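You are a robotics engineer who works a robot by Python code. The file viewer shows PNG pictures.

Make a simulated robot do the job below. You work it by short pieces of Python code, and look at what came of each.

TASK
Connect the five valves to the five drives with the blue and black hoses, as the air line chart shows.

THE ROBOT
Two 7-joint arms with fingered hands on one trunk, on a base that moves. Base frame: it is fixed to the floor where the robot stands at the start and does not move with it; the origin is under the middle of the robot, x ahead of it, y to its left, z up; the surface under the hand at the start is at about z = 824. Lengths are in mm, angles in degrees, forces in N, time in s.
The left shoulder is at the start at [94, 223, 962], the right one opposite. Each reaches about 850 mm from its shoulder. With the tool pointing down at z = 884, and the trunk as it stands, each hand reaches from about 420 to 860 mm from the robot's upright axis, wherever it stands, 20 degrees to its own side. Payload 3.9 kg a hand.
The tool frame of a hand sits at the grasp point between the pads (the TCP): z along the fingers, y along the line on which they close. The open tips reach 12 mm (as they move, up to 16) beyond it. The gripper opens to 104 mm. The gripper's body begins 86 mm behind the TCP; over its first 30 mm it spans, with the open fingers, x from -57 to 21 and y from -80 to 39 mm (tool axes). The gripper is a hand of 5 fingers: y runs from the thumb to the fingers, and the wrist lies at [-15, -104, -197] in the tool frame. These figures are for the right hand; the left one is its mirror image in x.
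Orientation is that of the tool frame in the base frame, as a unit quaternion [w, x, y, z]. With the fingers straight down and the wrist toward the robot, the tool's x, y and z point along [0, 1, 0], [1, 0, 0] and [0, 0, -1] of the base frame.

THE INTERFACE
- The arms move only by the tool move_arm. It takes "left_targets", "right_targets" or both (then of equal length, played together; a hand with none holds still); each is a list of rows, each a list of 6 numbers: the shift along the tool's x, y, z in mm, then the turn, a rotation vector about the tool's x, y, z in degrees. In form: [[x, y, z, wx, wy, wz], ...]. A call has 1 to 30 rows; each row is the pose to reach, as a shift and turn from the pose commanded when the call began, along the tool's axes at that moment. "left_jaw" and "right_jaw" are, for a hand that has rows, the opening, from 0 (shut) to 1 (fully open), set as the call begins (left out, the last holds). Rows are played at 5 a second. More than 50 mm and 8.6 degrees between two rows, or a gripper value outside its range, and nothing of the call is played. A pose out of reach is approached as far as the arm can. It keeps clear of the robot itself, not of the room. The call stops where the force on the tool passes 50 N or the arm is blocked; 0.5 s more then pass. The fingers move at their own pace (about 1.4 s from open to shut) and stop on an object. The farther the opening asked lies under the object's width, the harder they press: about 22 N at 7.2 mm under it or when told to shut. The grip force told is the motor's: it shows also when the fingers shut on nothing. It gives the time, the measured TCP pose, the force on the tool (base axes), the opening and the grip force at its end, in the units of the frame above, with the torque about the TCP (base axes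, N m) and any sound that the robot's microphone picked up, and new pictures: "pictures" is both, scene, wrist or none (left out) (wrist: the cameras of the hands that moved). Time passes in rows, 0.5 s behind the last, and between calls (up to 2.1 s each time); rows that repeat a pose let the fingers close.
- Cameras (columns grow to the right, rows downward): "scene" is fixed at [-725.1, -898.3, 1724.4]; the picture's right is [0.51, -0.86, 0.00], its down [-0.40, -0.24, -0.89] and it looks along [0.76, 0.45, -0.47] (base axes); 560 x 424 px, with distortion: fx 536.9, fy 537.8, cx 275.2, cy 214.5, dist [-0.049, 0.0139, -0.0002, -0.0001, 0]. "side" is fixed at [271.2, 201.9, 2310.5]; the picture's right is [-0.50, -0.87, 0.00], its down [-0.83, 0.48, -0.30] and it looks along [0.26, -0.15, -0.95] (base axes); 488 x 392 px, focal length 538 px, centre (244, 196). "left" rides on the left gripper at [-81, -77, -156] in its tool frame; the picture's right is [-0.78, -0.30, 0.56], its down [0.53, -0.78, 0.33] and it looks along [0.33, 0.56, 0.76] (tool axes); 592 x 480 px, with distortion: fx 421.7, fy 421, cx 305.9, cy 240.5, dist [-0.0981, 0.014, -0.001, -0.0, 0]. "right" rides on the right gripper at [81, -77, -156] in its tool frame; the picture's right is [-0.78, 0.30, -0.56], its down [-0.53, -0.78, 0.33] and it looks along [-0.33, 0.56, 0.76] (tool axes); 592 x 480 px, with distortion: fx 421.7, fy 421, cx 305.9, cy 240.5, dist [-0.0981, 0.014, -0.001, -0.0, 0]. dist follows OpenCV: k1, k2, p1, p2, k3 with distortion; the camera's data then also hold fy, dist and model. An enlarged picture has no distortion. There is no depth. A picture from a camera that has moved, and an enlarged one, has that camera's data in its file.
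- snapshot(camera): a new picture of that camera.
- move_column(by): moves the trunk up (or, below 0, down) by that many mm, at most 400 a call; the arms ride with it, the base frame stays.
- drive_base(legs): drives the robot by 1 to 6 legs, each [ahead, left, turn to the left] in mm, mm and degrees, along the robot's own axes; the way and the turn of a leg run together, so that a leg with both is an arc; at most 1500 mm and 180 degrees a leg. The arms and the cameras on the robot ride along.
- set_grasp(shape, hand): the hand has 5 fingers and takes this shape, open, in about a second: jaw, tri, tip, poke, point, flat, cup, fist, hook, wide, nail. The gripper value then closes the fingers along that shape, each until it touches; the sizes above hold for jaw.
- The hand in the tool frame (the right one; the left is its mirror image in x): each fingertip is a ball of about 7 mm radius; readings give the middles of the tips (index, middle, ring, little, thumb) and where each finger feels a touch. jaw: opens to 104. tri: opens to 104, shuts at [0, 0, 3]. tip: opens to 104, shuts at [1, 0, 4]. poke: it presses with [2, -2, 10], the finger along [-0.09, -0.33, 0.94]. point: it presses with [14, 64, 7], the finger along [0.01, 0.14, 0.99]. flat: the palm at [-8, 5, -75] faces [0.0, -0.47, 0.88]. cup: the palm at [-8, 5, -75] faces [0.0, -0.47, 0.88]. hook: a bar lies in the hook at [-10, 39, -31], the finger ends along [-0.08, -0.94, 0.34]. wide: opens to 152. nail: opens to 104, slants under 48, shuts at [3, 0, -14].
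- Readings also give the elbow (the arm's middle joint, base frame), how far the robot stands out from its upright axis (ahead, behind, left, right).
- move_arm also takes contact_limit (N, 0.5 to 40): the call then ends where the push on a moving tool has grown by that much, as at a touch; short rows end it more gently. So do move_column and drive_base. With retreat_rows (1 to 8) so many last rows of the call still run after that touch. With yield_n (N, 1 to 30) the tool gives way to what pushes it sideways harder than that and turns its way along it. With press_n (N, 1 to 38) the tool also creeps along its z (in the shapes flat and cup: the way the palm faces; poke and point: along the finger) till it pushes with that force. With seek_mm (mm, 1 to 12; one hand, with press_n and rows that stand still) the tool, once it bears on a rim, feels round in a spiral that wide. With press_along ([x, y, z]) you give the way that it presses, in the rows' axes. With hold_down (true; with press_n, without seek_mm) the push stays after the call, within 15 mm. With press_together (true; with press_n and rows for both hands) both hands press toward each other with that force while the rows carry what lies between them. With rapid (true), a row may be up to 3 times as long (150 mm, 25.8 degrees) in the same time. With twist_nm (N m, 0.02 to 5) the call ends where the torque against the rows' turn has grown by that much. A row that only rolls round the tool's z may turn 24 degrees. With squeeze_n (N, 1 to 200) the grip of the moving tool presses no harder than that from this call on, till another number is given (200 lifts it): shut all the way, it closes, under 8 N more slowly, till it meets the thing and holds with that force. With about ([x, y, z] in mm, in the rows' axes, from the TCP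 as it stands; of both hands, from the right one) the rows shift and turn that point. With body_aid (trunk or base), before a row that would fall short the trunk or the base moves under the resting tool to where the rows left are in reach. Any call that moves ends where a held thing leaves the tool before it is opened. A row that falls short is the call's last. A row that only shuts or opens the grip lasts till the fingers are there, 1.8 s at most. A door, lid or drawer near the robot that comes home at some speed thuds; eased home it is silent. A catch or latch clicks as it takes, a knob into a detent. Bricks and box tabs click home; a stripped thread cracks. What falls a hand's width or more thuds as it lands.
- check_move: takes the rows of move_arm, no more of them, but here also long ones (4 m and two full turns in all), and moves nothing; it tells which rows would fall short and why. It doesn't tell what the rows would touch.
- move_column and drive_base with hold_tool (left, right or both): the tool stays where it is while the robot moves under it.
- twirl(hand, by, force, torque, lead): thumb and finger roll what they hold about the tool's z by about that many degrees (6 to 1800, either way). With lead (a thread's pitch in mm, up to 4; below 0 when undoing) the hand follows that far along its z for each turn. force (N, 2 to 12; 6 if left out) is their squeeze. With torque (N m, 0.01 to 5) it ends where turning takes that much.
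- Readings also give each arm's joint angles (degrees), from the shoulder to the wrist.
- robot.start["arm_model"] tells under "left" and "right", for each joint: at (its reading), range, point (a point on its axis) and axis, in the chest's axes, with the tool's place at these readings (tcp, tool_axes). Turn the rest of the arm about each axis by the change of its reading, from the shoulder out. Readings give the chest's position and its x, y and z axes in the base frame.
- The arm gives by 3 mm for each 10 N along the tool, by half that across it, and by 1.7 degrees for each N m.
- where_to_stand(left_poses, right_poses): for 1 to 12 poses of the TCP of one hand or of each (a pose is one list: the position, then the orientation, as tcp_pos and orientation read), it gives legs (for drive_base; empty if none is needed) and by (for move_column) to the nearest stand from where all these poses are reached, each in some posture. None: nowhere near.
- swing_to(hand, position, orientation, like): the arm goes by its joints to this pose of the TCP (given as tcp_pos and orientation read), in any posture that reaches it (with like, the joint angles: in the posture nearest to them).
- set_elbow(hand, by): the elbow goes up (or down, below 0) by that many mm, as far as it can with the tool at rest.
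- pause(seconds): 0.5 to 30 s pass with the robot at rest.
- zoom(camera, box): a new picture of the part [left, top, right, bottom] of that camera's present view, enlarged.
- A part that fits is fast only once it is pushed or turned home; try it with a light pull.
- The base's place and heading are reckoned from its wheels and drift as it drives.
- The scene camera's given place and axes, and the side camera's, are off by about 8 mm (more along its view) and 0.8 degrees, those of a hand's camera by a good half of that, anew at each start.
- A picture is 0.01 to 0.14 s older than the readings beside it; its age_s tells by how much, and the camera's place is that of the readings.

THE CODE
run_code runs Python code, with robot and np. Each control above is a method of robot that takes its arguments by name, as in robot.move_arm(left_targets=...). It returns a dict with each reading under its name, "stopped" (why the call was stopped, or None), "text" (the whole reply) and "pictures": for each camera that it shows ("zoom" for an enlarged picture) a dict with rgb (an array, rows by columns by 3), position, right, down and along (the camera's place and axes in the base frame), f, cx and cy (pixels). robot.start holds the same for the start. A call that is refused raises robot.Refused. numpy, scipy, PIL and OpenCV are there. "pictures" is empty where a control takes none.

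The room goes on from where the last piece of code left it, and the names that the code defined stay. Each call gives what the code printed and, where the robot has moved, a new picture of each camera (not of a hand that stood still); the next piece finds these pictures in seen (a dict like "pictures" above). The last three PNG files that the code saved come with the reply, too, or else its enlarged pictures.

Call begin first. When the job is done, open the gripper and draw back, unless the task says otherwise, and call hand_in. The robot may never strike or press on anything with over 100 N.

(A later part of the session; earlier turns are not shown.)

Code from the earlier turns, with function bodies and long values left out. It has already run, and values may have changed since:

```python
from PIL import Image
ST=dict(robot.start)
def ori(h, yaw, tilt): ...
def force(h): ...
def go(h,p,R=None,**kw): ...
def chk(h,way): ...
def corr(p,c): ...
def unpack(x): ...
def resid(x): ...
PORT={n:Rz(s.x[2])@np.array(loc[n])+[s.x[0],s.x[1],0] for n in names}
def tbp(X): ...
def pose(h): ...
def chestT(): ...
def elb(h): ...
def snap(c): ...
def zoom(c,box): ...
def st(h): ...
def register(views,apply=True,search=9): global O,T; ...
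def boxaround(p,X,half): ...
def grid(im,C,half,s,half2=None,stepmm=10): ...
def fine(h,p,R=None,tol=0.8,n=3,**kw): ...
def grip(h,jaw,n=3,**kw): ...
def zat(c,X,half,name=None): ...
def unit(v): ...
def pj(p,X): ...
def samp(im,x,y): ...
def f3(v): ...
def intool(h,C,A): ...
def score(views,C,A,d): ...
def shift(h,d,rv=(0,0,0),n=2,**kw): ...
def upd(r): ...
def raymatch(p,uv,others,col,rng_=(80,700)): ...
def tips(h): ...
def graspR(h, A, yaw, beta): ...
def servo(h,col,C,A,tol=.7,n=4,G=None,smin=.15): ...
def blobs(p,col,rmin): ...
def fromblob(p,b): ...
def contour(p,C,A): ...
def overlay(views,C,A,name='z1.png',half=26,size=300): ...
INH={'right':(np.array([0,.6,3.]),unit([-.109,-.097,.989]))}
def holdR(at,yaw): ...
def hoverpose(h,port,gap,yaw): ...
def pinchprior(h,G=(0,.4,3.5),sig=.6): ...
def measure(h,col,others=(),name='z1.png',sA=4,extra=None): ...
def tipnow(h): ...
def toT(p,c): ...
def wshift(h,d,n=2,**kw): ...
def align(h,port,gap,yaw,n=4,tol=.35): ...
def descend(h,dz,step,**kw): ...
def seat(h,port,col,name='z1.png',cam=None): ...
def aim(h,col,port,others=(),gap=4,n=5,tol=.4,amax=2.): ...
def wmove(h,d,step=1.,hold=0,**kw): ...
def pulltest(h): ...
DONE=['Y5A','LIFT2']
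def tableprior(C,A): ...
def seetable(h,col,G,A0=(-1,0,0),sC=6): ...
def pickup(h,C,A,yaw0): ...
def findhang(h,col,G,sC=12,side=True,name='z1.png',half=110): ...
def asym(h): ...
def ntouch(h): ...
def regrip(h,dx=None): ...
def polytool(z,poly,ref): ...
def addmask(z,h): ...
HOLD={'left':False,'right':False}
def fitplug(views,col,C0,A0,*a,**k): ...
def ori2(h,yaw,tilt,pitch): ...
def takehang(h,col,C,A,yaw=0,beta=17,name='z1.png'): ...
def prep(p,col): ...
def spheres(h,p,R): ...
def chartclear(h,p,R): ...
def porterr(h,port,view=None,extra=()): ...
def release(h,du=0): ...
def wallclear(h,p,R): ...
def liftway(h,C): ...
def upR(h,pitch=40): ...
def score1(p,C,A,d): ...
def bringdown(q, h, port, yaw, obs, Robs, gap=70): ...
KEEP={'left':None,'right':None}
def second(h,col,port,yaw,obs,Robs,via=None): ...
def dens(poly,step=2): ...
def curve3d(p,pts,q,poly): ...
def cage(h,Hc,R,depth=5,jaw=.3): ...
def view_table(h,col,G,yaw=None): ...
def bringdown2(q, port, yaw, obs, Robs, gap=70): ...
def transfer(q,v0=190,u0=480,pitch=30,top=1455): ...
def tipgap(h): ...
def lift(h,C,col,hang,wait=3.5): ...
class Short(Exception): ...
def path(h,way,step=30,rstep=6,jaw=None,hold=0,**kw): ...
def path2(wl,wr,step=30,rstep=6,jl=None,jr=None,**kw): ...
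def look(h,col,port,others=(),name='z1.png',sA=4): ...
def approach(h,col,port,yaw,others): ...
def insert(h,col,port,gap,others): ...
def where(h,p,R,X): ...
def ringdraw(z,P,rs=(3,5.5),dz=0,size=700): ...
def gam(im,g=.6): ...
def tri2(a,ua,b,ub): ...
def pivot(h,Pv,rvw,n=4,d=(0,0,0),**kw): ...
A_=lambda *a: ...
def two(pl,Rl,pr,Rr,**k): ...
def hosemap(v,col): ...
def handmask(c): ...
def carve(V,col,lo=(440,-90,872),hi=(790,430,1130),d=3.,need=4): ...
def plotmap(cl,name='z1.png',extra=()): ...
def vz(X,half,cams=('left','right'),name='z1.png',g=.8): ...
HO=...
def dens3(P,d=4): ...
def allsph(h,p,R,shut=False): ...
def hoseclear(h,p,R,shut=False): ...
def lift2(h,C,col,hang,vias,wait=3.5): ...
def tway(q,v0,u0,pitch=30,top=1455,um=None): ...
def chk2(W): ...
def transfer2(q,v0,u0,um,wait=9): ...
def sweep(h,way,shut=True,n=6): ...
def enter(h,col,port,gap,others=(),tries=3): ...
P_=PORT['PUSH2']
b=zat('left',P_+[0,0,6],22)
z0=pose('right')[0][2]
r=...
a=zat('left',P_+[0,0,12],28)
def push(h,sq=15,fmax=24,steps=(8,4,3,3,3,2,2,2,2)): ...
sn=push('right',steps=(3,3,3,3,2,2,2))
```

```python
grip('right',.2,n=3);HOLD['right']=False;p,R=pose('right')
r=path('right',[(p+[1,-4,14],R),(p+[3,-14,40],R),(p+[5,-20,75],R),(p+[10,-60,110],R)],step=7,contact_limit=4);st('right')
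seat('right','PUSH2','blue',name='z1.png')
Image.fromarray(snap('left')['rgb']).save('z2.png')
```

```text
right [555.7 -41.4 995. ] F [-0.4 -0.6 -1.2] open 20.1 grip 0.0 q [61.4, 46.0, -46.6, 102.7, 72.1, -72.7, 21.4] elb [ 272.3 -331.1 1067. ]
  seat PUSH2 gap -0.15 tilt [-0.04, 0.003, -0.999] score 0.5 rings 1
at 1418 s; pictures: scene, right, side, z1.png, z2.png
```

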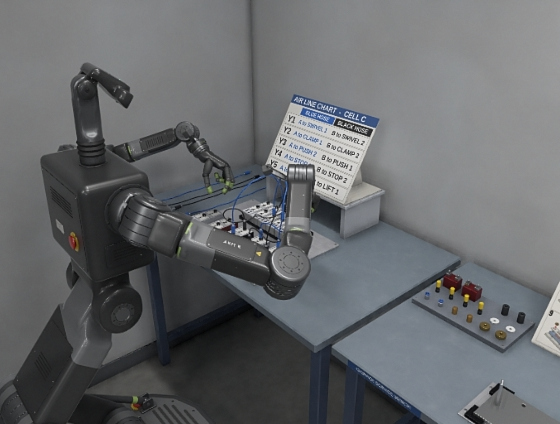

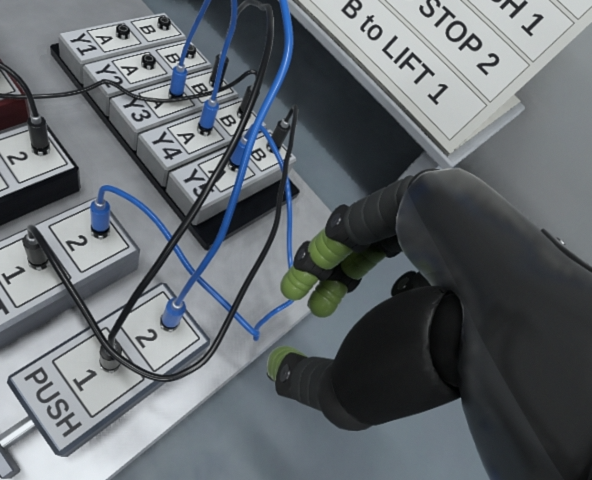

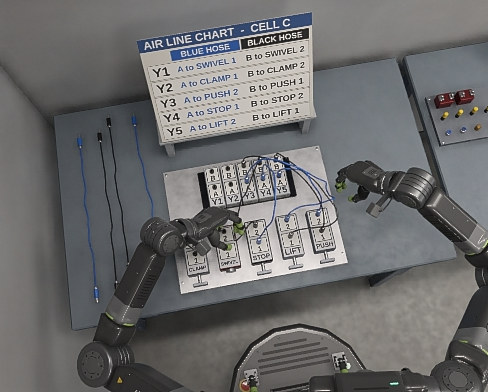

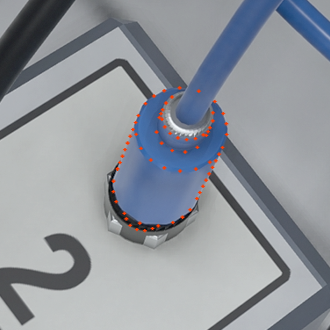

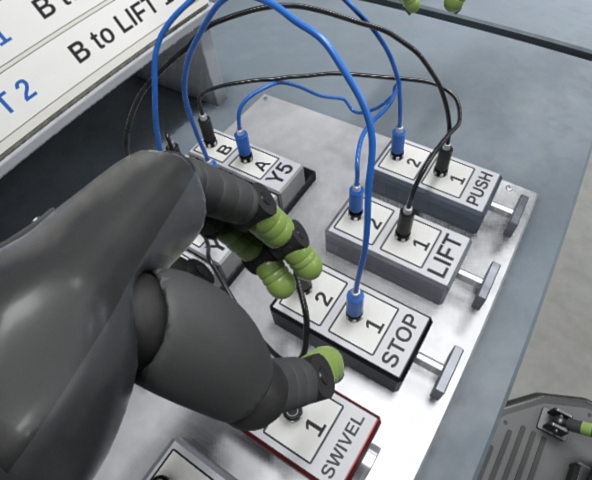

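```python
HO['PUSH2']=[(544,21,905),(550,22,950),(580,45,1010),(630,100,1055),(665,160,1040),(674,190,980),(672,198,912)]
path2([(A_(480,380,1020),ori('left',-20,15)),(A_(500,480,980),ori('left',0,0))],[(A_(500,-90,1080),ori('right',10,25)),(A_(470,-80,1120),ori('right',0,25))],step=20,jl=.3,jr=.3)
st('left')
for tgt in ([495,562,832],[449,600,832],[446,658,832]):
    for yaw in (90,70,-90,-70):
        R=ori('left',yaw,0)
        print(tgt,yaw,round(wallclear('left',A_(*tgt),R)),chk('left',[(A_(500,520,950),ori('left',yaw/2,0)),(A_(*tgt)+[0,0,60],R),(A_(*tgt),R)])[:150].replace('\n',' ')[:120])
z=zat('side',[620,560,825],330);Image.fromarray(z['rgb']).save('z1.png')
```

```text
left [500.7 481.4 983.3] F [-0.1  0.3  0.5] open 32.3 grip 0.0 q [54.9, 76.2, -47.0, 116.1, 63.1, -69.4, 38.2] elb [ 142.5  657.1 1131.4]
[495, 562, 832] 90 137 every row is in reach left fingertips at the last pose, as now bent (base frame): [[670.0, 381.0, 826.0], [654.0, 386.0,
[495, 562, 832] 70 128 every row is in reach left fingertips at the last pose, as now bent (base frame): [[676.0, 375.0, 826.0], [662.0, 385.0,
[495, 562, 832] -90 29 every row is in reach left fingertips at the last pose, as now bent (base frame): [[640.0, 343.0, 826.0], [656.0, 338.0,
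[495, 562, 832] -70 30 every row is in reach left fingertips at the last pose, as now bent (base frame): [[647.0, 339.0, 826.0], [664.0, 340.0,
[449, 600, 832] 90 99 every row is in reach left fingertips at the last pose, as now bent (base frame): [[639.0, 432.0, 826.0], [623.0, 437.0,
[449, 600, 832] 70 90 every row is in reach left fingertips at the last pose, as now bent (base frame): [[645.0, 426.0, 826.0], [631.0, 436.0,
[449, 600, 832] -90 -9 every row is in reach left fingertips at the last pose, as now bent (base frame): [[609.0, 394.0, 826.0], [625.0, 390.0,
[449, 600, 832] -70 -8 every row is in reach left fingertips at the last pose, as now bent (base frame): [[616.0, 390.0, 826.0], [633.0, 391.0,
[446, 658, 832] 90 41 every row is in reach left fingertips at the last pose, as now bent (base frame): [[656.0, 488.0, 826.0], [640.0, 493.0,
[446, 658, 832] 70 32 every row is in reach left fingertips at the last pose, as now bent (base frame): [[662.0, 482.0, 826.0], [648.0, 492.0,
[446, 658, 832] -90 -67 every row is in reach left fingertips at the last pose, as now bent (base frame): [[626.0, 450.0, 826.0], [642.0, 445.0,
[446, 658, 832] -70 -66 every row is in reach left fingertips at the last pose, as now bent (base frame): [[633.0, 446.0, 826.0], [650.0, 447.0,
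Traceback (most recent call last):
  File "code162", line 9, in <module>
    z=zat('side',[620,560,825],330);Image.fromarray(z['rgb']).save('z1.png')
  File "code18", line 10, in zat
    p=snap(c); z=zoom(c,boxaround(p,X,half))
                 ~~~~^^^^^^^^^^^^^^^^^^^^^^^
  File "code14", line 28, in zoom
    def zoom(c,box): return toT(robot.zoom(camera=c,box=[float(b) for b in box])['pictures']['zoom'],c)
                                ~~~~~~~~~~^^^^^^^^^^^^^^^^^^^^^^^^^^^^^^^^^^^^^^
Refused: -172.0 is not a number from 0 to 488
at 1421 s; pictures: scene, right, left, side
```

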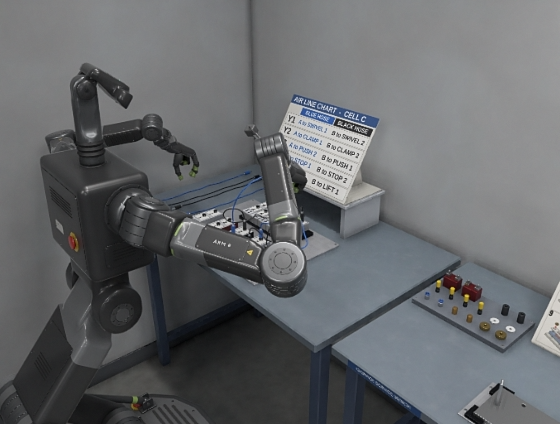

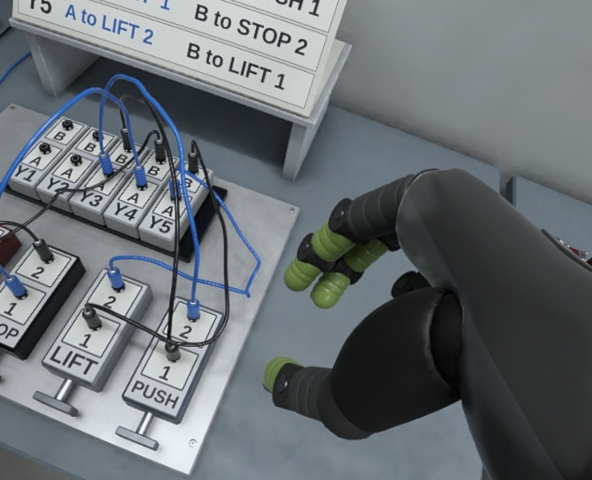

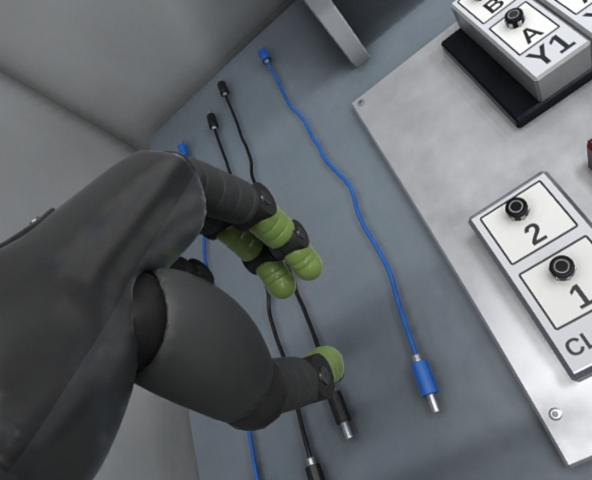

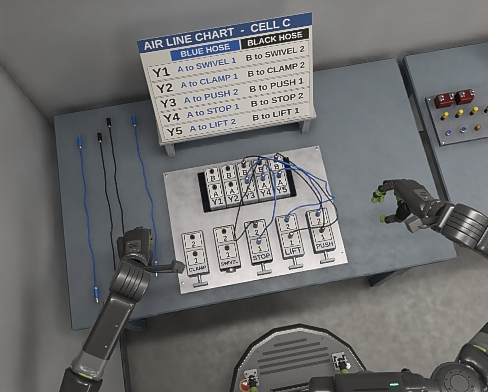

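```python
def view90(col,G):
    h='left';upd(robot.set_grasp(shape='tip',hand=h));HOLD[h]=False
    p=A_(G[0]-25,G[1]-10,900);R=ori(h,75,0)
    assert wallclear(h,p,R)>25
    path(h,[(A_(520,min(G[1],540),970),ori(h,40,0)),(p,R)],jaw=.28,step=20);st(h)
    return seetable(h,col,G)
C,A,s=view90('black',[495,562])
```

```text
left [470.  550.  896.3] F [-0.8 -0.3 -0.1] open 28.8 grip 0.1 q [50.2, 65.1, -53.4, 110.8, 38.6, -107.2, 108.2] elb [ 181.6  629.6 1085.5]
  table plug [496.  560.6 827.1] [-0.999, -0.008, -0.031] 0.32
at 1425 s; pictures: scene, left, side, z1.png
```

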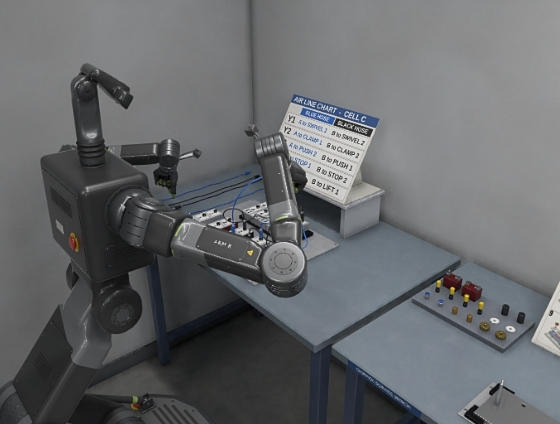

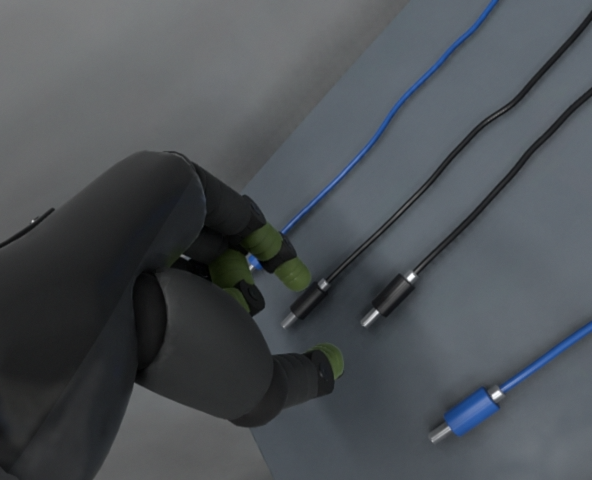

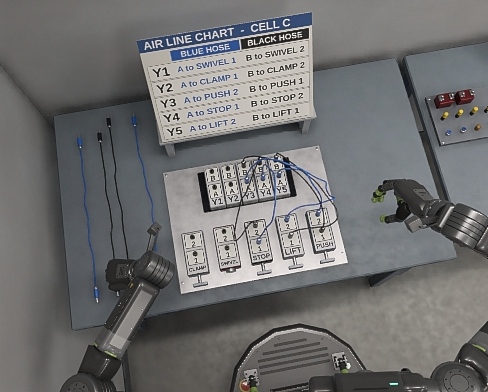

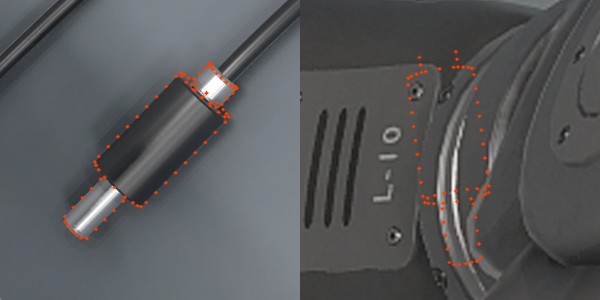

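```python
def relay(C,A,T):
    h='left';yw=pickup(h,C,A,90);R=pose(h)[1];print(yw,tipgap(h),ntouch(h))
    go(h,A_(T[0],T[1],850),ori(h,90,0),step=10)
    r=wmove(h,[0,0,-17],2,contact_limit=2);print('  down',pose(h)[0],force(h))
    grip(h,.26,n=3);wmove(h,[0,0,70],12);st(h)
relay(C,A,[442,512])
C,A,s=seetable('left','black',[442,512],sC=8)
```

```text
touch [495.3 562.  832.9] [0.5 0.7 1. ] True
left open 4.4 grip 5.1 [[-1.5, 11.2, 4.4], [9.6, -5.0, -54.4], [0.1, -13.3, 2.6]] [[-1.1, 7.1, 6.8], None, None, None, [0.2, -6.5, 4.0]]
left open 4.4 grip 5.3 [[-1.5, 11.2, 4.4], [8.6, -3.0, -57.8], [0.1, -13.3, 2.6]] [[-0.6, 4.9, 5.9], None, None, None, [0.2, -6.6, 4.7]]
90.47692751295392 24.618082784814906 2
  down [441.9 512.4 832.6] [ 0.7 -0.2  0.9]
left [441.  511.2 902.8] F [-0.2  0.2 -0.3] open 26.2 grip 0.0 q [70.8, 63.0, -78.1, 113.8, 52.9, -115.4, 134.7] elb [ 217.3  626.1 1118. ]
  table plug [443.6 507.1 827.5] [-1.0, 0.004, -0.021] 0.32
at 1442 s; pictures: scene, left, side, z1.png
```

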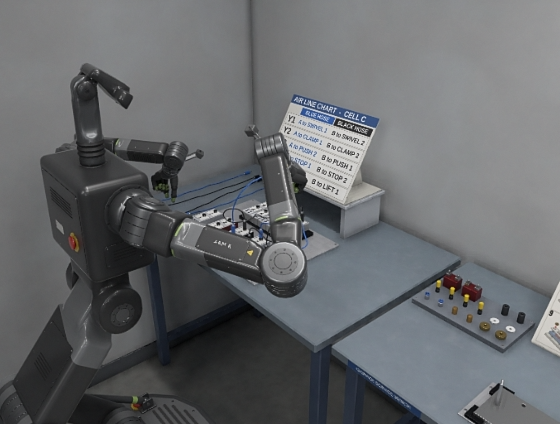

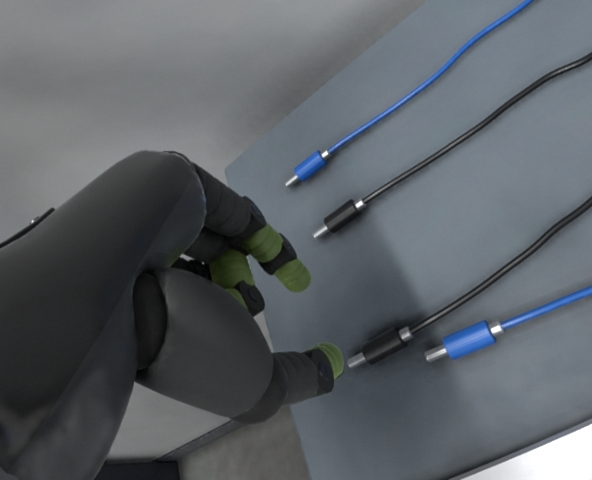

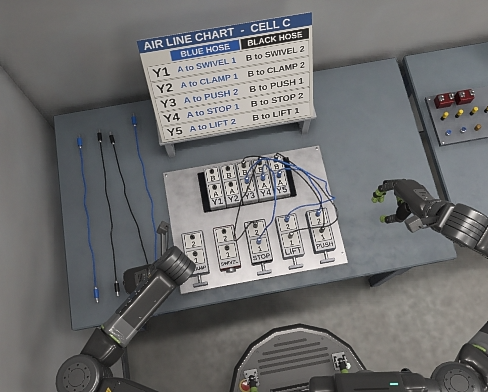

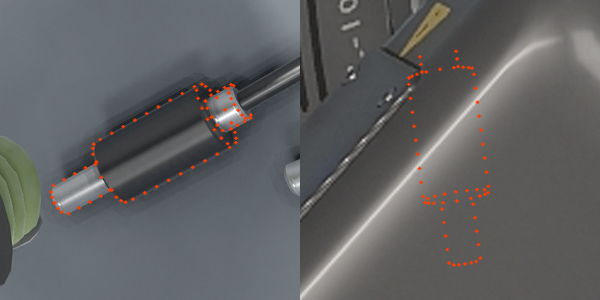

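```python
path('left',[(A_(520,470,950),ori('left',45,0)),(A_(560,450,960),ori('left',-20,0))],step=25,rstep=8);st('left')
C,A,s=view_table('left','black',[443.6,507]);st('left')
```

```text
left [560.9 450.3 963.8] F [-0.2 -0.3 -1.3] open 26.2 grip 0.0 q [80.4, 68.5, -77.6, 100.1, 78.1, -55.6, 13.4] elb [ 197.7  638.7 1150.6]
  table plug [441.1 507.9 827.1] [-1.0, -0.002, -0.012] 0.42
left [477.3 518.1 899.8] F [ 0.  -0.3  0.1] open 28.9 grip 0.2 q [70.2, 73.8, -75.3, 83.6, 120.4, -69.8, -74.4] elb [ 164.5  651.2 1135.5]
at 1450 s; pictures: scene, left, side, z1.png
```

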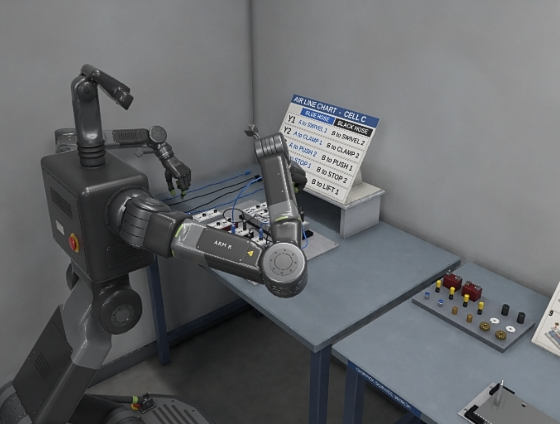

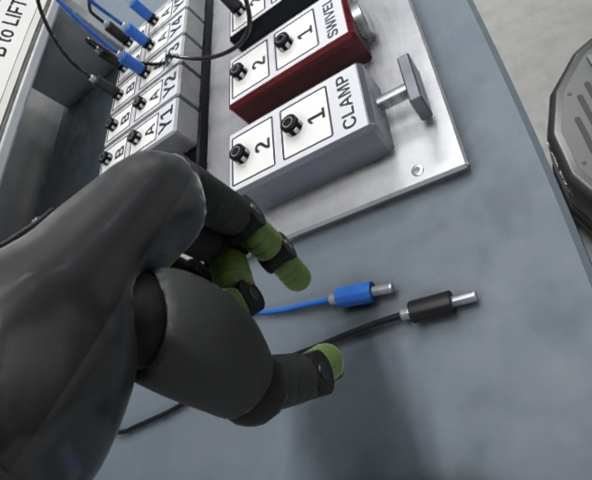

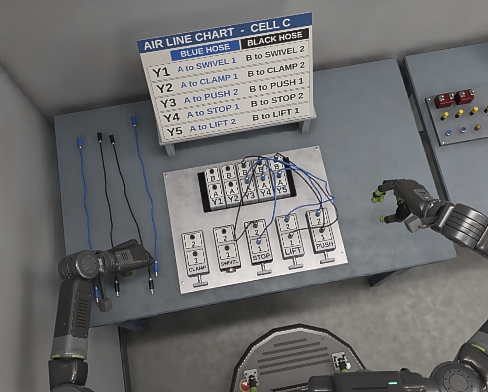

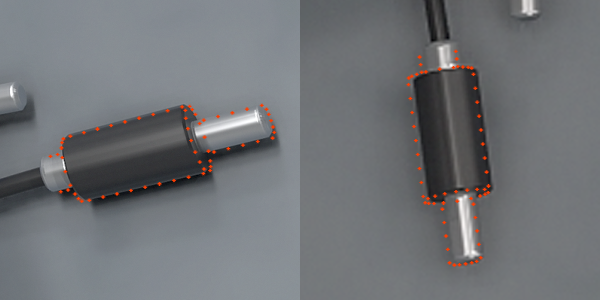

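```python
C=A_(442,507.6,827.3)
yw=pickup('left',C,A,-90);print(yw,tipgap('left'),ntouch('left'));st('left')
print(hoseclear('right',[470,225,1040],ori('right',0,17)),hoseclear('right',[475,320,1021],ori('right',0,21)),sweep('right',[(A_(470,225,1040),ori('right',0,17))],False))
print(chk('left',liftway('left',C)+[(A_(475,320,1480),ori('left',0,90))])[:120])
```

```text
touch [445.3 502.5 832.9] [ 0.7 -0.3  0.7] True
left open 6.4 grip 4.8 [[-1.3, 11.9, 4.3], [9.9, -2.9, -56.7], [-0.4, -10.7, 3.5]] [[-1.8, 9.4, 6.5], None, None, None, [0.2, -6.1, 3.9]]
left open 6.3 grip 5.0 [[-1.3, 11.9, 4.3], [9.0, -2.4, -57.0], [-0.4, -10.7, 3.5]] [[-1.6, 5.1, 3.6], None, None, None, [-0.3, -5.9, 4.2]]
-89.89928522582426 22.632056910497553 2
left [444.2 506.  855.7] F [ 0.9  0.  -0.1] open 6.3 grip 5.0 q [64.1, 72.6, -75.0, 84.6, 120.6, -73.1, -88.1] elb [ 167.8  647.6 1124.6]
{} {} {}
every row is in reach
left fingertips at the last pose, as now bent (base frame): [[560.0, 134.0, 1482.0], [568.0, 196.0
at 1459 s; pictures: scene, left, side
```

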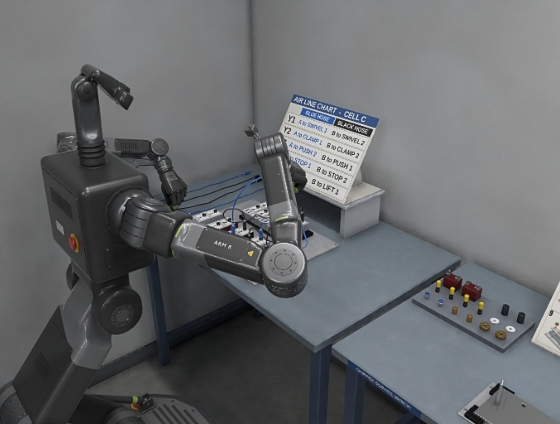

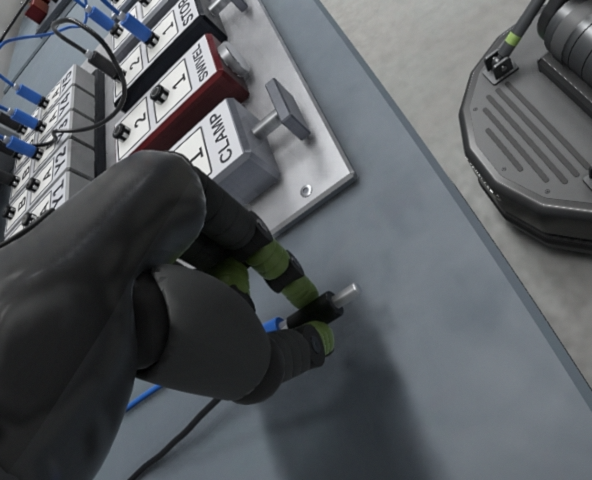

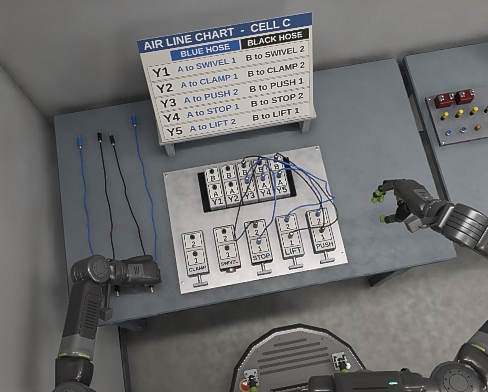

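```python
C,A,s,mv=lift2('left',C,'black',[475,320,1480],[],wait=6);print(C,A,s,mv);st('left')
```

```text
left open 3.8 grip 3.0 [[-1.0, 11.2, 4.0], [8.5, -3.5, -53.5], [0.8, -11.6, 3.5]] [[-0.9, 6.0, 5.3], None, None, None, [0.1, -6.6, 5.3]]
left open 3.4 grip 2.8 [[-0.7, 10.5, 4.7], [8.5, -3.5, -53.5], [0.5, -12.3, 3.0]] [[-0.9, 6.1, 5.2], None, None, None, [-0.1, -5.5, 6.5]]
  hang [ 452.9  299.8 1022.4] -> [ 467.4  307.9 1021.6] [-0.051, -0.045, -0.998] [0.49, 0.51]
[ 467.4  307.9 1021.6] [-0.1 -0.  -1. ] 0.49 16.662747824687848
left [ 476.4  319.  1479. ] F [0.2 0.5 0.1] open 3.4 grip 2.8 q [114.9, 64.6, -62.4, 94.4, 126.2, -47.2, 77.7] elb [ 201.8  630.9 1240.4]
at 1483 s; pictures: scene, right, left, side, z3.png
```

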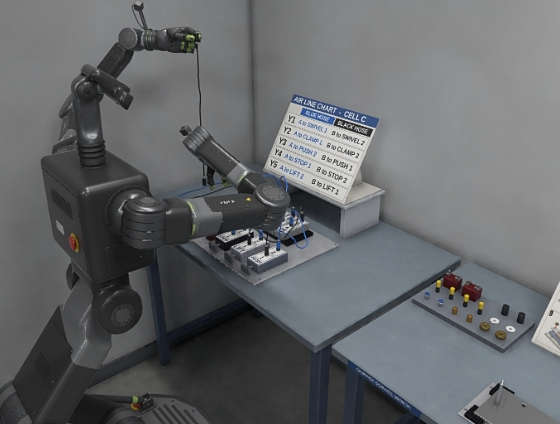

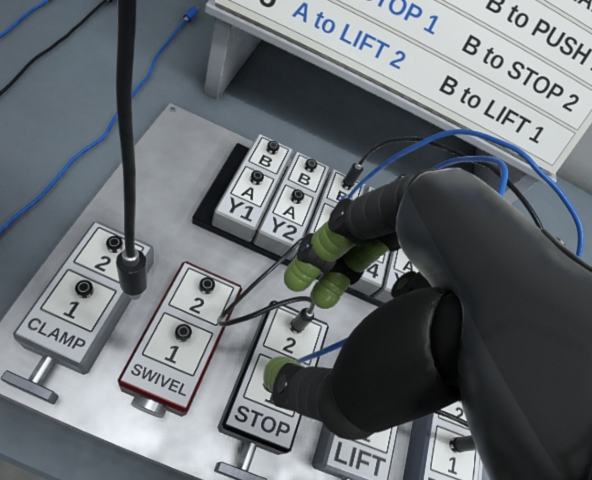

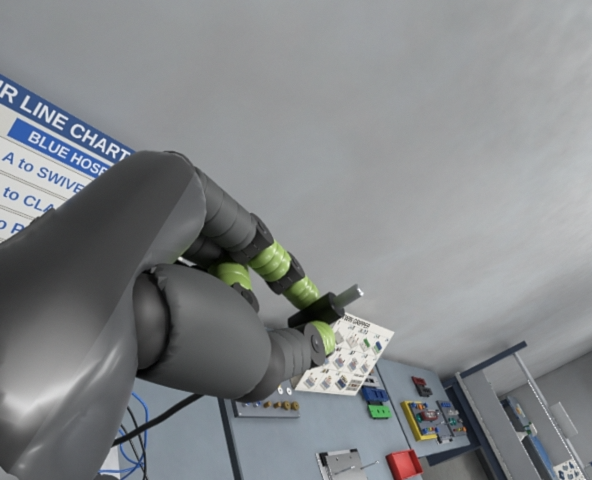

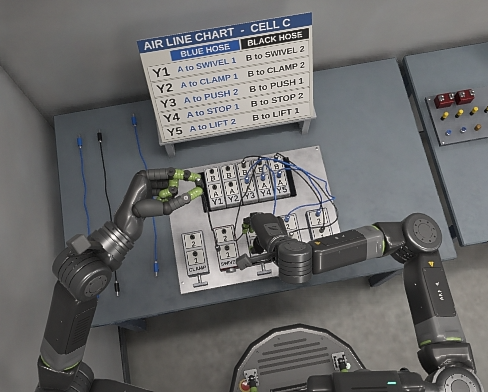

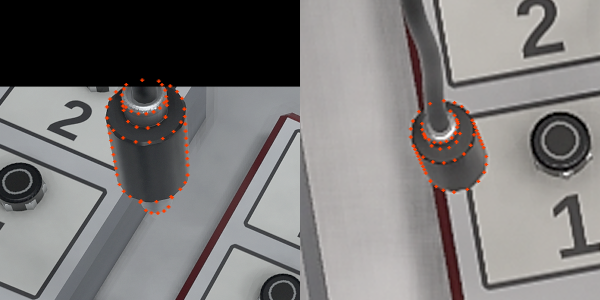

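```python
def settle(h,col,G,side=True,n=4,wait=5):
    prev=None
    for i in range(n):
        upd(robot.pause(seconds=wait+.3*i))
        C,A,s,mv=findhang(h,col,G,sC=12,half=130,side=side,name='z3.png')
        if s>.3 and mv<5 and (prev is None or np.linalg.norm(C-prev)<7): return C,A,True
        prev=C if s>.3 else None
    return C,A,False
C,A,ok=settle('right','black',A_(476,314,1021))
if ok:
    ok=takehang('right','black',C,A);print(ok,asym('right'),INH['right'])
    for v0,u0,um in [(235,495,565),(200,495,565),(235,510,570)]:
        print(v0,u0,um,chk2(tway('right',v0,u0,um=um))[:150])
```

```text
hang [ 471.3  309.4 1019.1] -> [ 470.8  309.  1020.4] [-0.045, -0.045, -0.998] [0.52, 0.51]
  servo [0.  4.6 1.3] [-0.352, 0.02, 0.936] 0.59
  servo [0.2 3.1 5.5] [-0.355, 0.03, 0.934] 0.61
right open 1.6 grip 6.8 [[9.5, 6.2, 5.0], [-9.0, 9.5, 4.3], [-1.1, -9.6, 3.0]] [[5.0, 4.1, 3.8], [-5.5, 5.7, 4.3], None, None, [0.2, -5.4, 3.1]]
  regrip -1.1
right open 4.3 grip 6.3 [[9.7, 9.0, 3.9], [-7.8, 9.8, 4.1], [-0.2, -10.4, 2.3]] [[6.1, 5.7, 3.2], [-5.2, 5.5, 6.7], None, None, [-0.4, -4.6, 2.7]]
  in hand [0.5 1.  3.8] [-0.275, -0.026, 0.961] tip [-6.5  0.3 28.3] [0.32]
True -0.8000000000000007 (array([0.5, 1. , 3.8]), array([-0.3, -0. ,  1. ]))
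235 495 565 every row is in reach
left fingertips at the last pose, as now bent (base frame): [[576.0, 229.0, 1232.0], [582.0, 287.0, 1217.0], [581.0, 294.0, 1200
200 495 565 every row is in reach
left fingertips at the last pose, as now bent (base frame): [[564.0, 196.0, 1232.0], [570.0, 254.0, 1217.0], [570.0, 261.0, 1200
235 510 570 every row is in reach
left fingertips at the last pose, as now bent (base frame): [[590.0, 224.0, 1232.0], [596.0, 282.0, 1217.0], [596.0, 289.0, 1200
at 1500 s; pictures: scene, right, side, z3.png, z1.png
```

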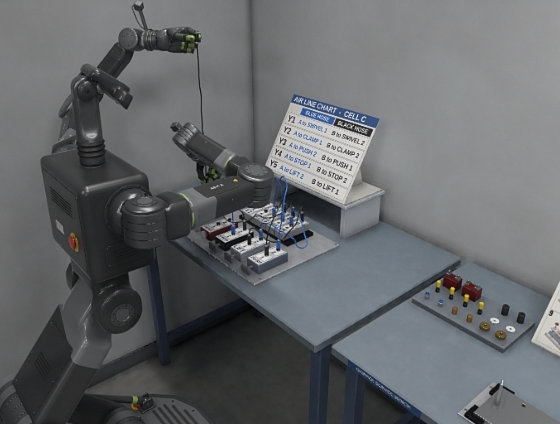

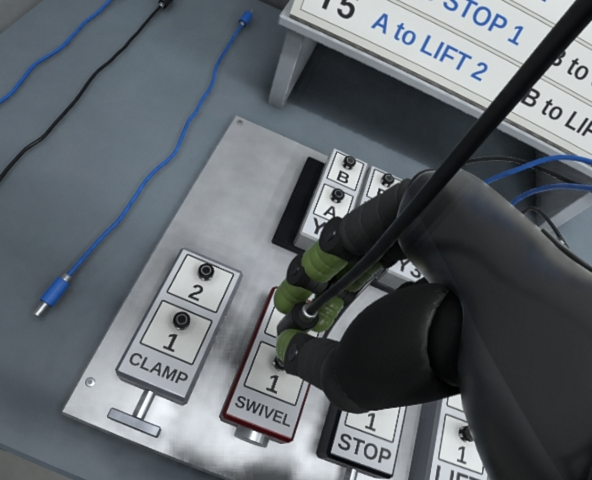

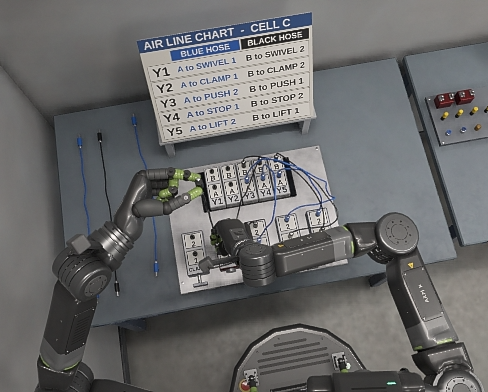

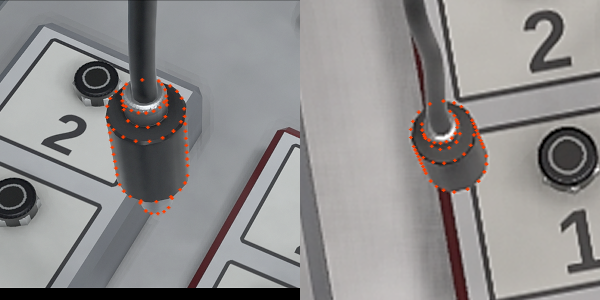

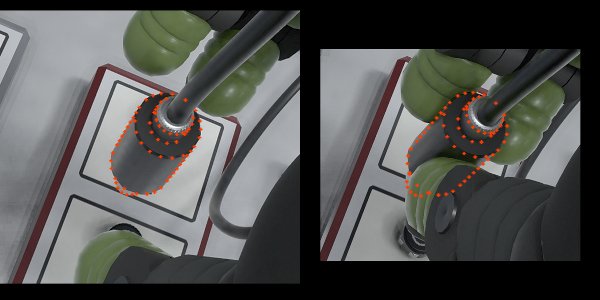

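```python
G=transfer2('right',225,497,565);st('left')
C,A,s,mv=findhang('left','black',G,sC=13,half=130,side=False);print(C,A,s,mv)
```

```text
dists [287, 267, 291]
right open 3.5 grip 6.7 [[9.8, 8.7, 3.9], [-8.8, 8.9, 3.2], [-0.9, -8.8, 3.6]] [[6.4, 6.6, 2.9], [-4.2, 6.1, 6.2], None, None, [0.3, -3.9, 2.6]]
right open 2.3 grip 4.7 [[9.4, 9.7, 4.7], [-9.4, 8.1, 4.9], [-0.9, -8.8, 3.6]] [[4.9, 7.2, 4.5], [-4.8, 6.3, 5.4], None, None, [-0.4, -3.8, 2.9]]
left [ 452.8  346.1 1039.1] F [0.8 0.3 0.5] open 32.3 grip 0.1 q [42.4, 63.5, -21.1, 129.9, 70.2, -80.8, 57.3] elb [ 174.6  631.2 1069.8]
  hang [ 461.4  231.  1006. ] -> [ 460.4  232.1 1008.3] [-0.058, 0.007, -0.998] [0.52]
[ 460.4  232.1 1008.3] [-0.1  0.  -1. ] 0.52 2.684543381977646
at 1527 s; pictures: scene, right, left, side, z1.png
```

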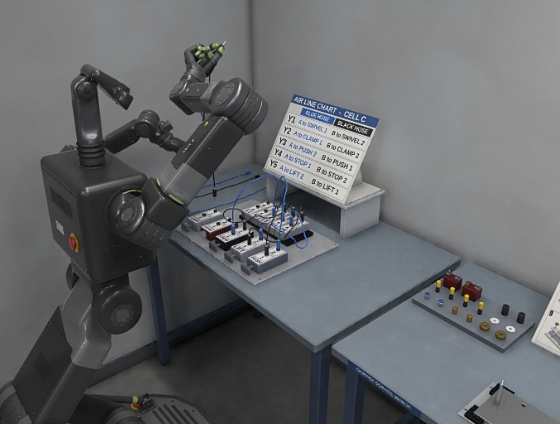

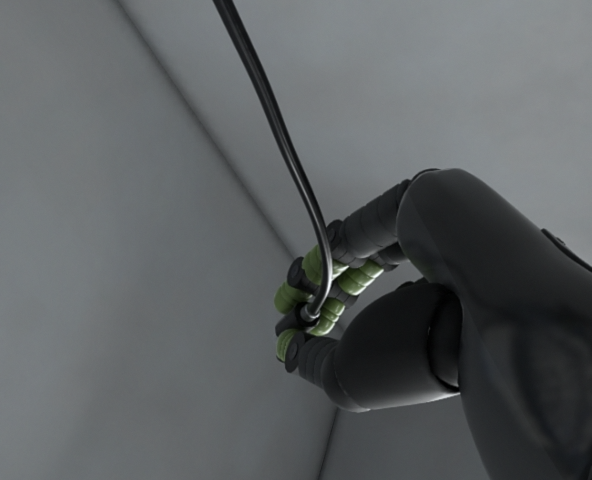

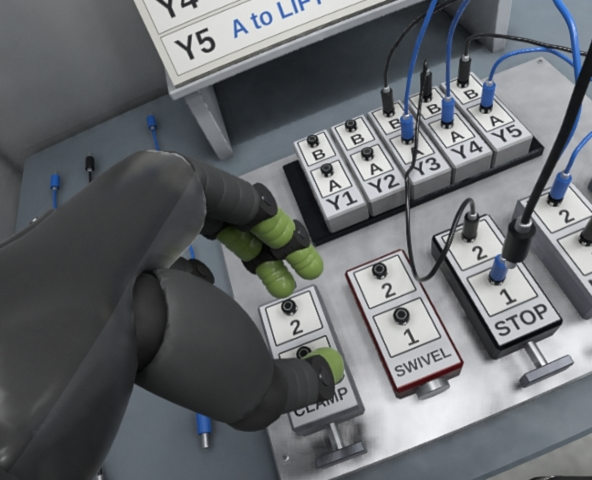

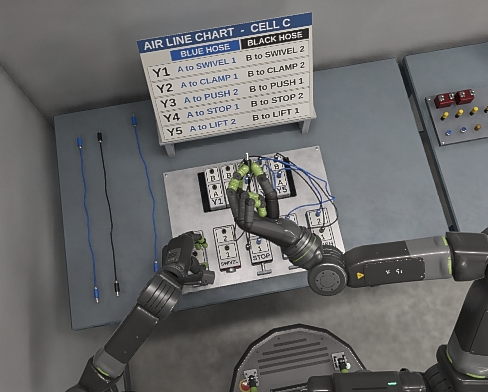

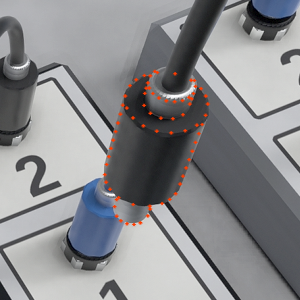

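```python
ok=takehang('left','black',C,A);print(ok,asym('left'),INH['left'])
def los(cam,X):
    o=99
    for P in HO.values():
        Q=dens3(P);d=unit(X-cam);t=np.clip((Q-cam)@d,0,np.linalg.norm(X-cam));o=min(o,np.linalg.norm(Q-cam-t[:,None]*d,axis=1).min())
    return o
def obsfind(h,port,us,vs,zs,yaws,tilt=45,n=6):
    X=PORT[port];out=[]
    for u in us:
      for v in vs:
        for z_ in zs:
          for yw in yaws:
            R=ori(h,yw,tilt);p=A_(u,v,z_);px,cam=where(h,p,R,X+[0,0,10]);x,y=px
            if h=='left': x=592-x
            if not(25<x<255 and 60<y<440): continue
            if min([c[0] for c in hoseclear(h,p,R,True).values()]+[30])<18: continue
            l=min(los(cam,X+[0,0,dz]) for dz in (0,10,20,30,40))
            out.append((round(min(l,14)-np.linalg.norm(cam-X)/40,1),round(l),(u,v,z_),yw,px,cam.round()))
    for o in sorted(out,key=lambda o:-o[0])[:n]: print(o)
obsfind('right','Y2B',range(540,680,20),range(0,130,25),(1080,1100,1120),(0,15,30))
for yaw in (-30,-15,0):
    for gap in (70,0,-12):
        p,R=hoverpose('left','Y2B',gap,yaw);print('L',yaw,gap,hoseclear('left',p,R,True),round(chartclear('left',p,R)))
```

```text
servo [-3.4 -1.8  1.5] [0.382, -0.102, 0.918] 0.29
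  servo [1.  3.9 7.8] [0.34, -0.003, 0.94] 0.44
  servo [0.6 2.7 5.5] [0.341, -0.009, 0.94] 0.44
left open 5.0 grip 6.7 [[-8.8, 6.6, 4.1], [9.6, 8.4, 4.7], [-0.6, -11.9, 2.0]] [[-4.8, 3.0, 3.3], [5.4, 4.0, 6.2], None, None, [0.5, -6.0, 2.6]]
  in hand [0.1 0.5 4.1] [0.158, -0.057, 0.986] tip [ 4.1 -0.9 29.3] [0.37]
True -1.8000000000000007 (array([0.1, 0.5, 4.1]), array([ 0.2, -0.1,  1. ]))
(np.float64(2.2), 14, (660, 125, 1120), 0, [247.0, 354.0], array([ 584.,   72., 1289.]))
(np.float64(0.3), 12, (660, 75, 1080), 15, [227.0, 295.0], array([ 601.,    4., 1249.]))
(np.float64(0.0), 12, (640, 125, 1120), 0, [254.0, 336.0], array([ 564.,   72., 1289.]))
(np.float64(-0.1), 12, (660, 75, 1100), 15, [232.0, 304.0], array([ 601.,    4., 1269.]))
(np.float64(-0.5), 12, (660, 75, 1120), 15, [237.0, 313.0], array([ 601.,    4., 1289.]))
(np.float64(-0.5), 11, (660, 125, 1100), 0, [241.0, 346.0], array([ 584.,   72., 1269.]))
L -30 70 {} 52
L -30 0 {'PUSH1': (24, 10)} 17
L -30 -12 {'PUSH1': (24, 13)} 18
L -15 70 {} 56
L -15 0 {} 25
L -15 -12 {} 27
L 0 70 {} 59
L 0 0 {'STOP1': (22, 8)} 26
L 0 -12 {'STOP1': (18, 8), 'PUSH2': (20, 8)} 31
at 1535 s; pictures: scene, left, side, z1.png
```

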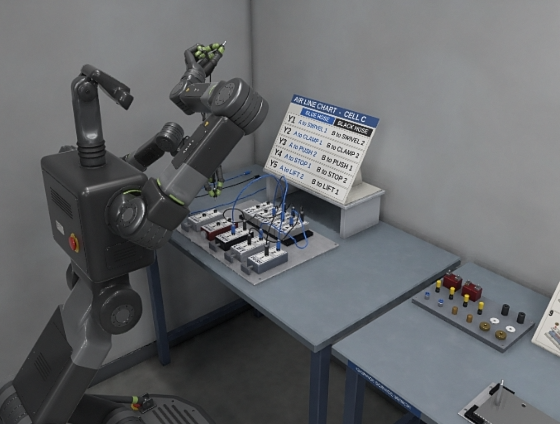

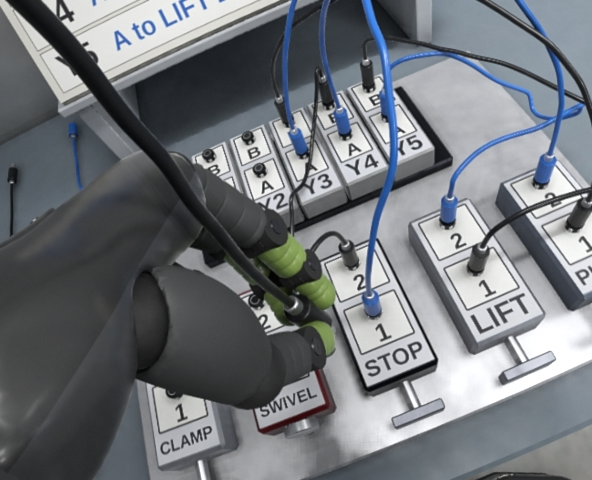

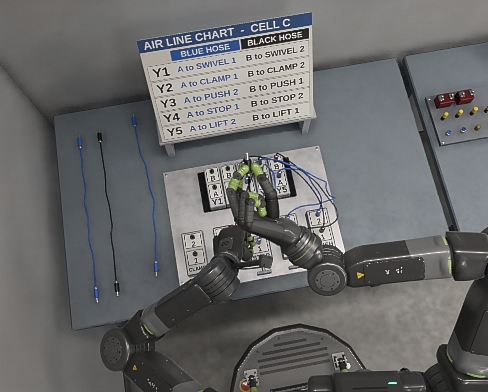

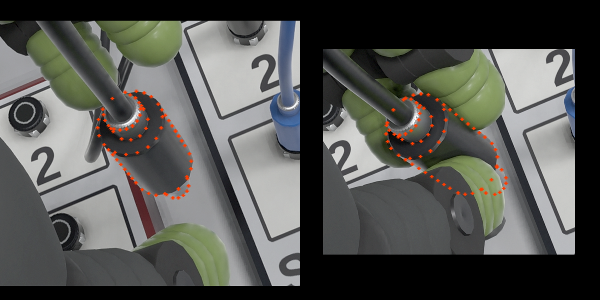

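```python
def tovalve(port,yaw,obs,Robs,vias=None,gap=70,p=None):
    ph,R=hoverpose('left',port,gap,yaw);p=ph if p is None else np.array(p,float);obs=np.array(obs,float);pl,Rl=pose('left')
    v=vias or [(485,295,1060),(590,305,1055),p+[-10,15,35]]
    W={'right':[(A_(562,160,1365),ori2('right',0,-20,90)),(A_(600,100,1230),ori2('right',5,10,50)),(obs+[-10,0,50],Robs),(obs,Robs)],
       'left':[(A_(*v[0]),Rl),(A_(*v[1]),R),(A_(*v[2]),R),(p,R)]}
    print(sweep('left',W['left']),sweep('right',W['right']),[round(np.linalg.norm(x[0]-y[0])) for x,y in zip(W['left'],W['right'])])
    assert min(wallclear('left',*w) for w in W['left'])>40 and min(chartclear(h,*w) for h in W for w in W[h])>15
    path2(W['left'],W['right'],step=18,rstep=6);tips('left');tips('right')
tovalve('Y2B',-10,[650,65,1110],ori('right',14,45))
KEEP['left']=None;print(look('left','black','Y2B',['right'],sA=7))
```

```text
{} {} [342, 270, 253, 233]
left open 0.0 grip 7.5 [[-8.7, 4.9, 4.5], [8.0, 7.3, 5.3], [-0.4, -12.2, 3.1]] [[-6.6, 1.9, 3.5], [5.5, 3.8, 5.6], None, None, [-0.1, -6.2, 3.0]]
right open 2.2 grip 5.0 [[9.4, 9.7, 4.7], [-9.4, 8.1, 4.9], [-0.9, -8.8, 3.6]] [[5.1, 6.2, 3.3], [-4.7, 4.7, 5.3], None, None, [-0.2, -3.8, 3.3]]
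  look Y2B ct [0.2 0.9 6.1] at [0.115, -0.05, 0.992] | d [1.17, 1.53, -67.98] ang 2.2 sc [0.33, 0.1] rings [4, 6]
(array([  1.2,   1.5, -68. ]), array([-0., -0., -1.]), 0.33)
at 1545 s; pictures: scene, right, left, side, z1.png
```

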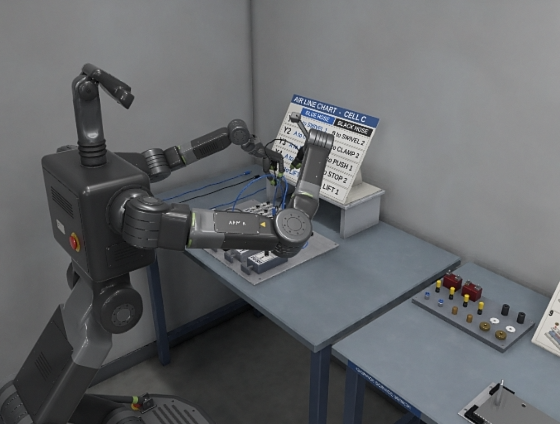

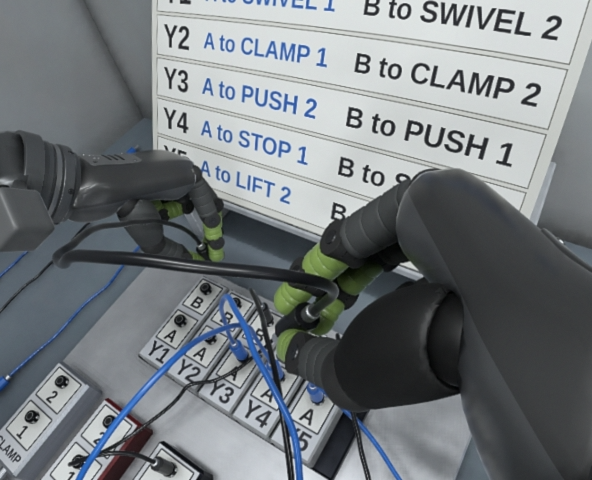

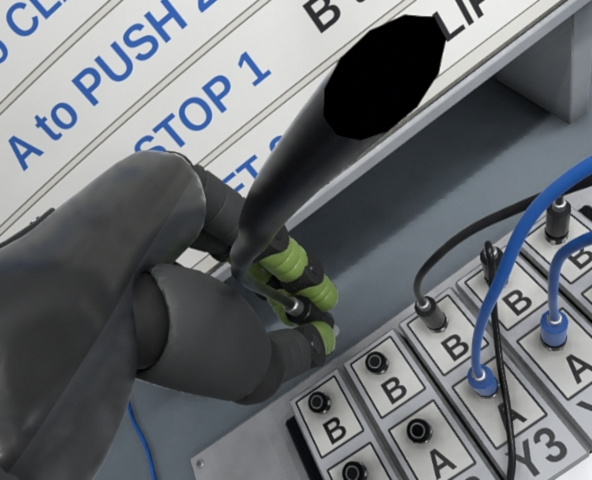

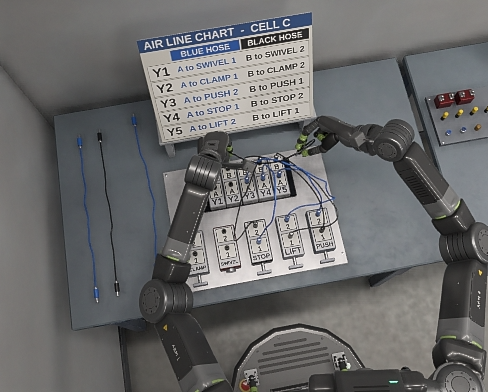

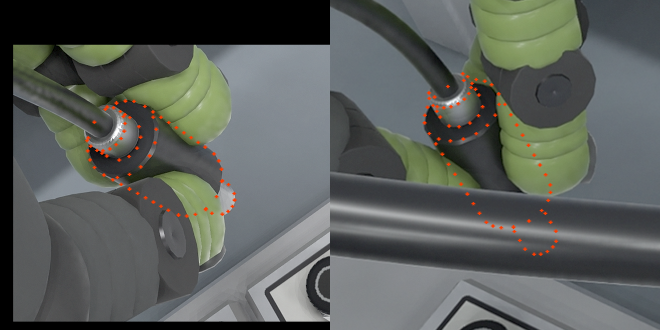

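```python
p,R=hoverpose('left','Y2B',40,-10);obs=A_(655,15,1090);Robs=ori('right',16,45)
print(hoseclear('right',obs,Robs,True),los(where('right',obs,Robs,PORT['Y2B'])[1],PORT['Y2B']+[0,0,10]))
path2([(p,R)],[(obs,Robs)],step=10,rstep=3);tips('left');tips('right')
print(look('left','black','Y2B',['right'],sA=6))
```

```text
{} 3.298105047322539
left open 0.0 grip 7.1 [[-8.7, 4.9, 4.5], [8.4, 7.4, 4.8], [-0.4, -12.2, 3.1]] [[-5.4, 2.2, 4.2], [4.5, 3.3, 6.2], None, None, [0.4, -7.0, 4.5]]
right open 2.2 grip 4.4 [[9.4, 9.7, 4.7], [-9.4, 8.1, 4.9], [-0.9, -8.8, 3.6]] [[5.5, 5.8, 3.2], [-4.1, 5.7, 3.2], None, None, [-0.8, -4.1, 2.8]]
  look Y2B ct [0.8 0.8 7.1] at [0.144, -0.064, 0.988] | d [1.76, -0.99, -38.36] ang 2.0 sc [0.3, 0.25] rings [4, 1]
(array([  1.8,  -1. , -38.4]), array([-0.,  0., -1.]), 0.3)
at 1548 s; pictures: scene, right, left, side, z1.png
```

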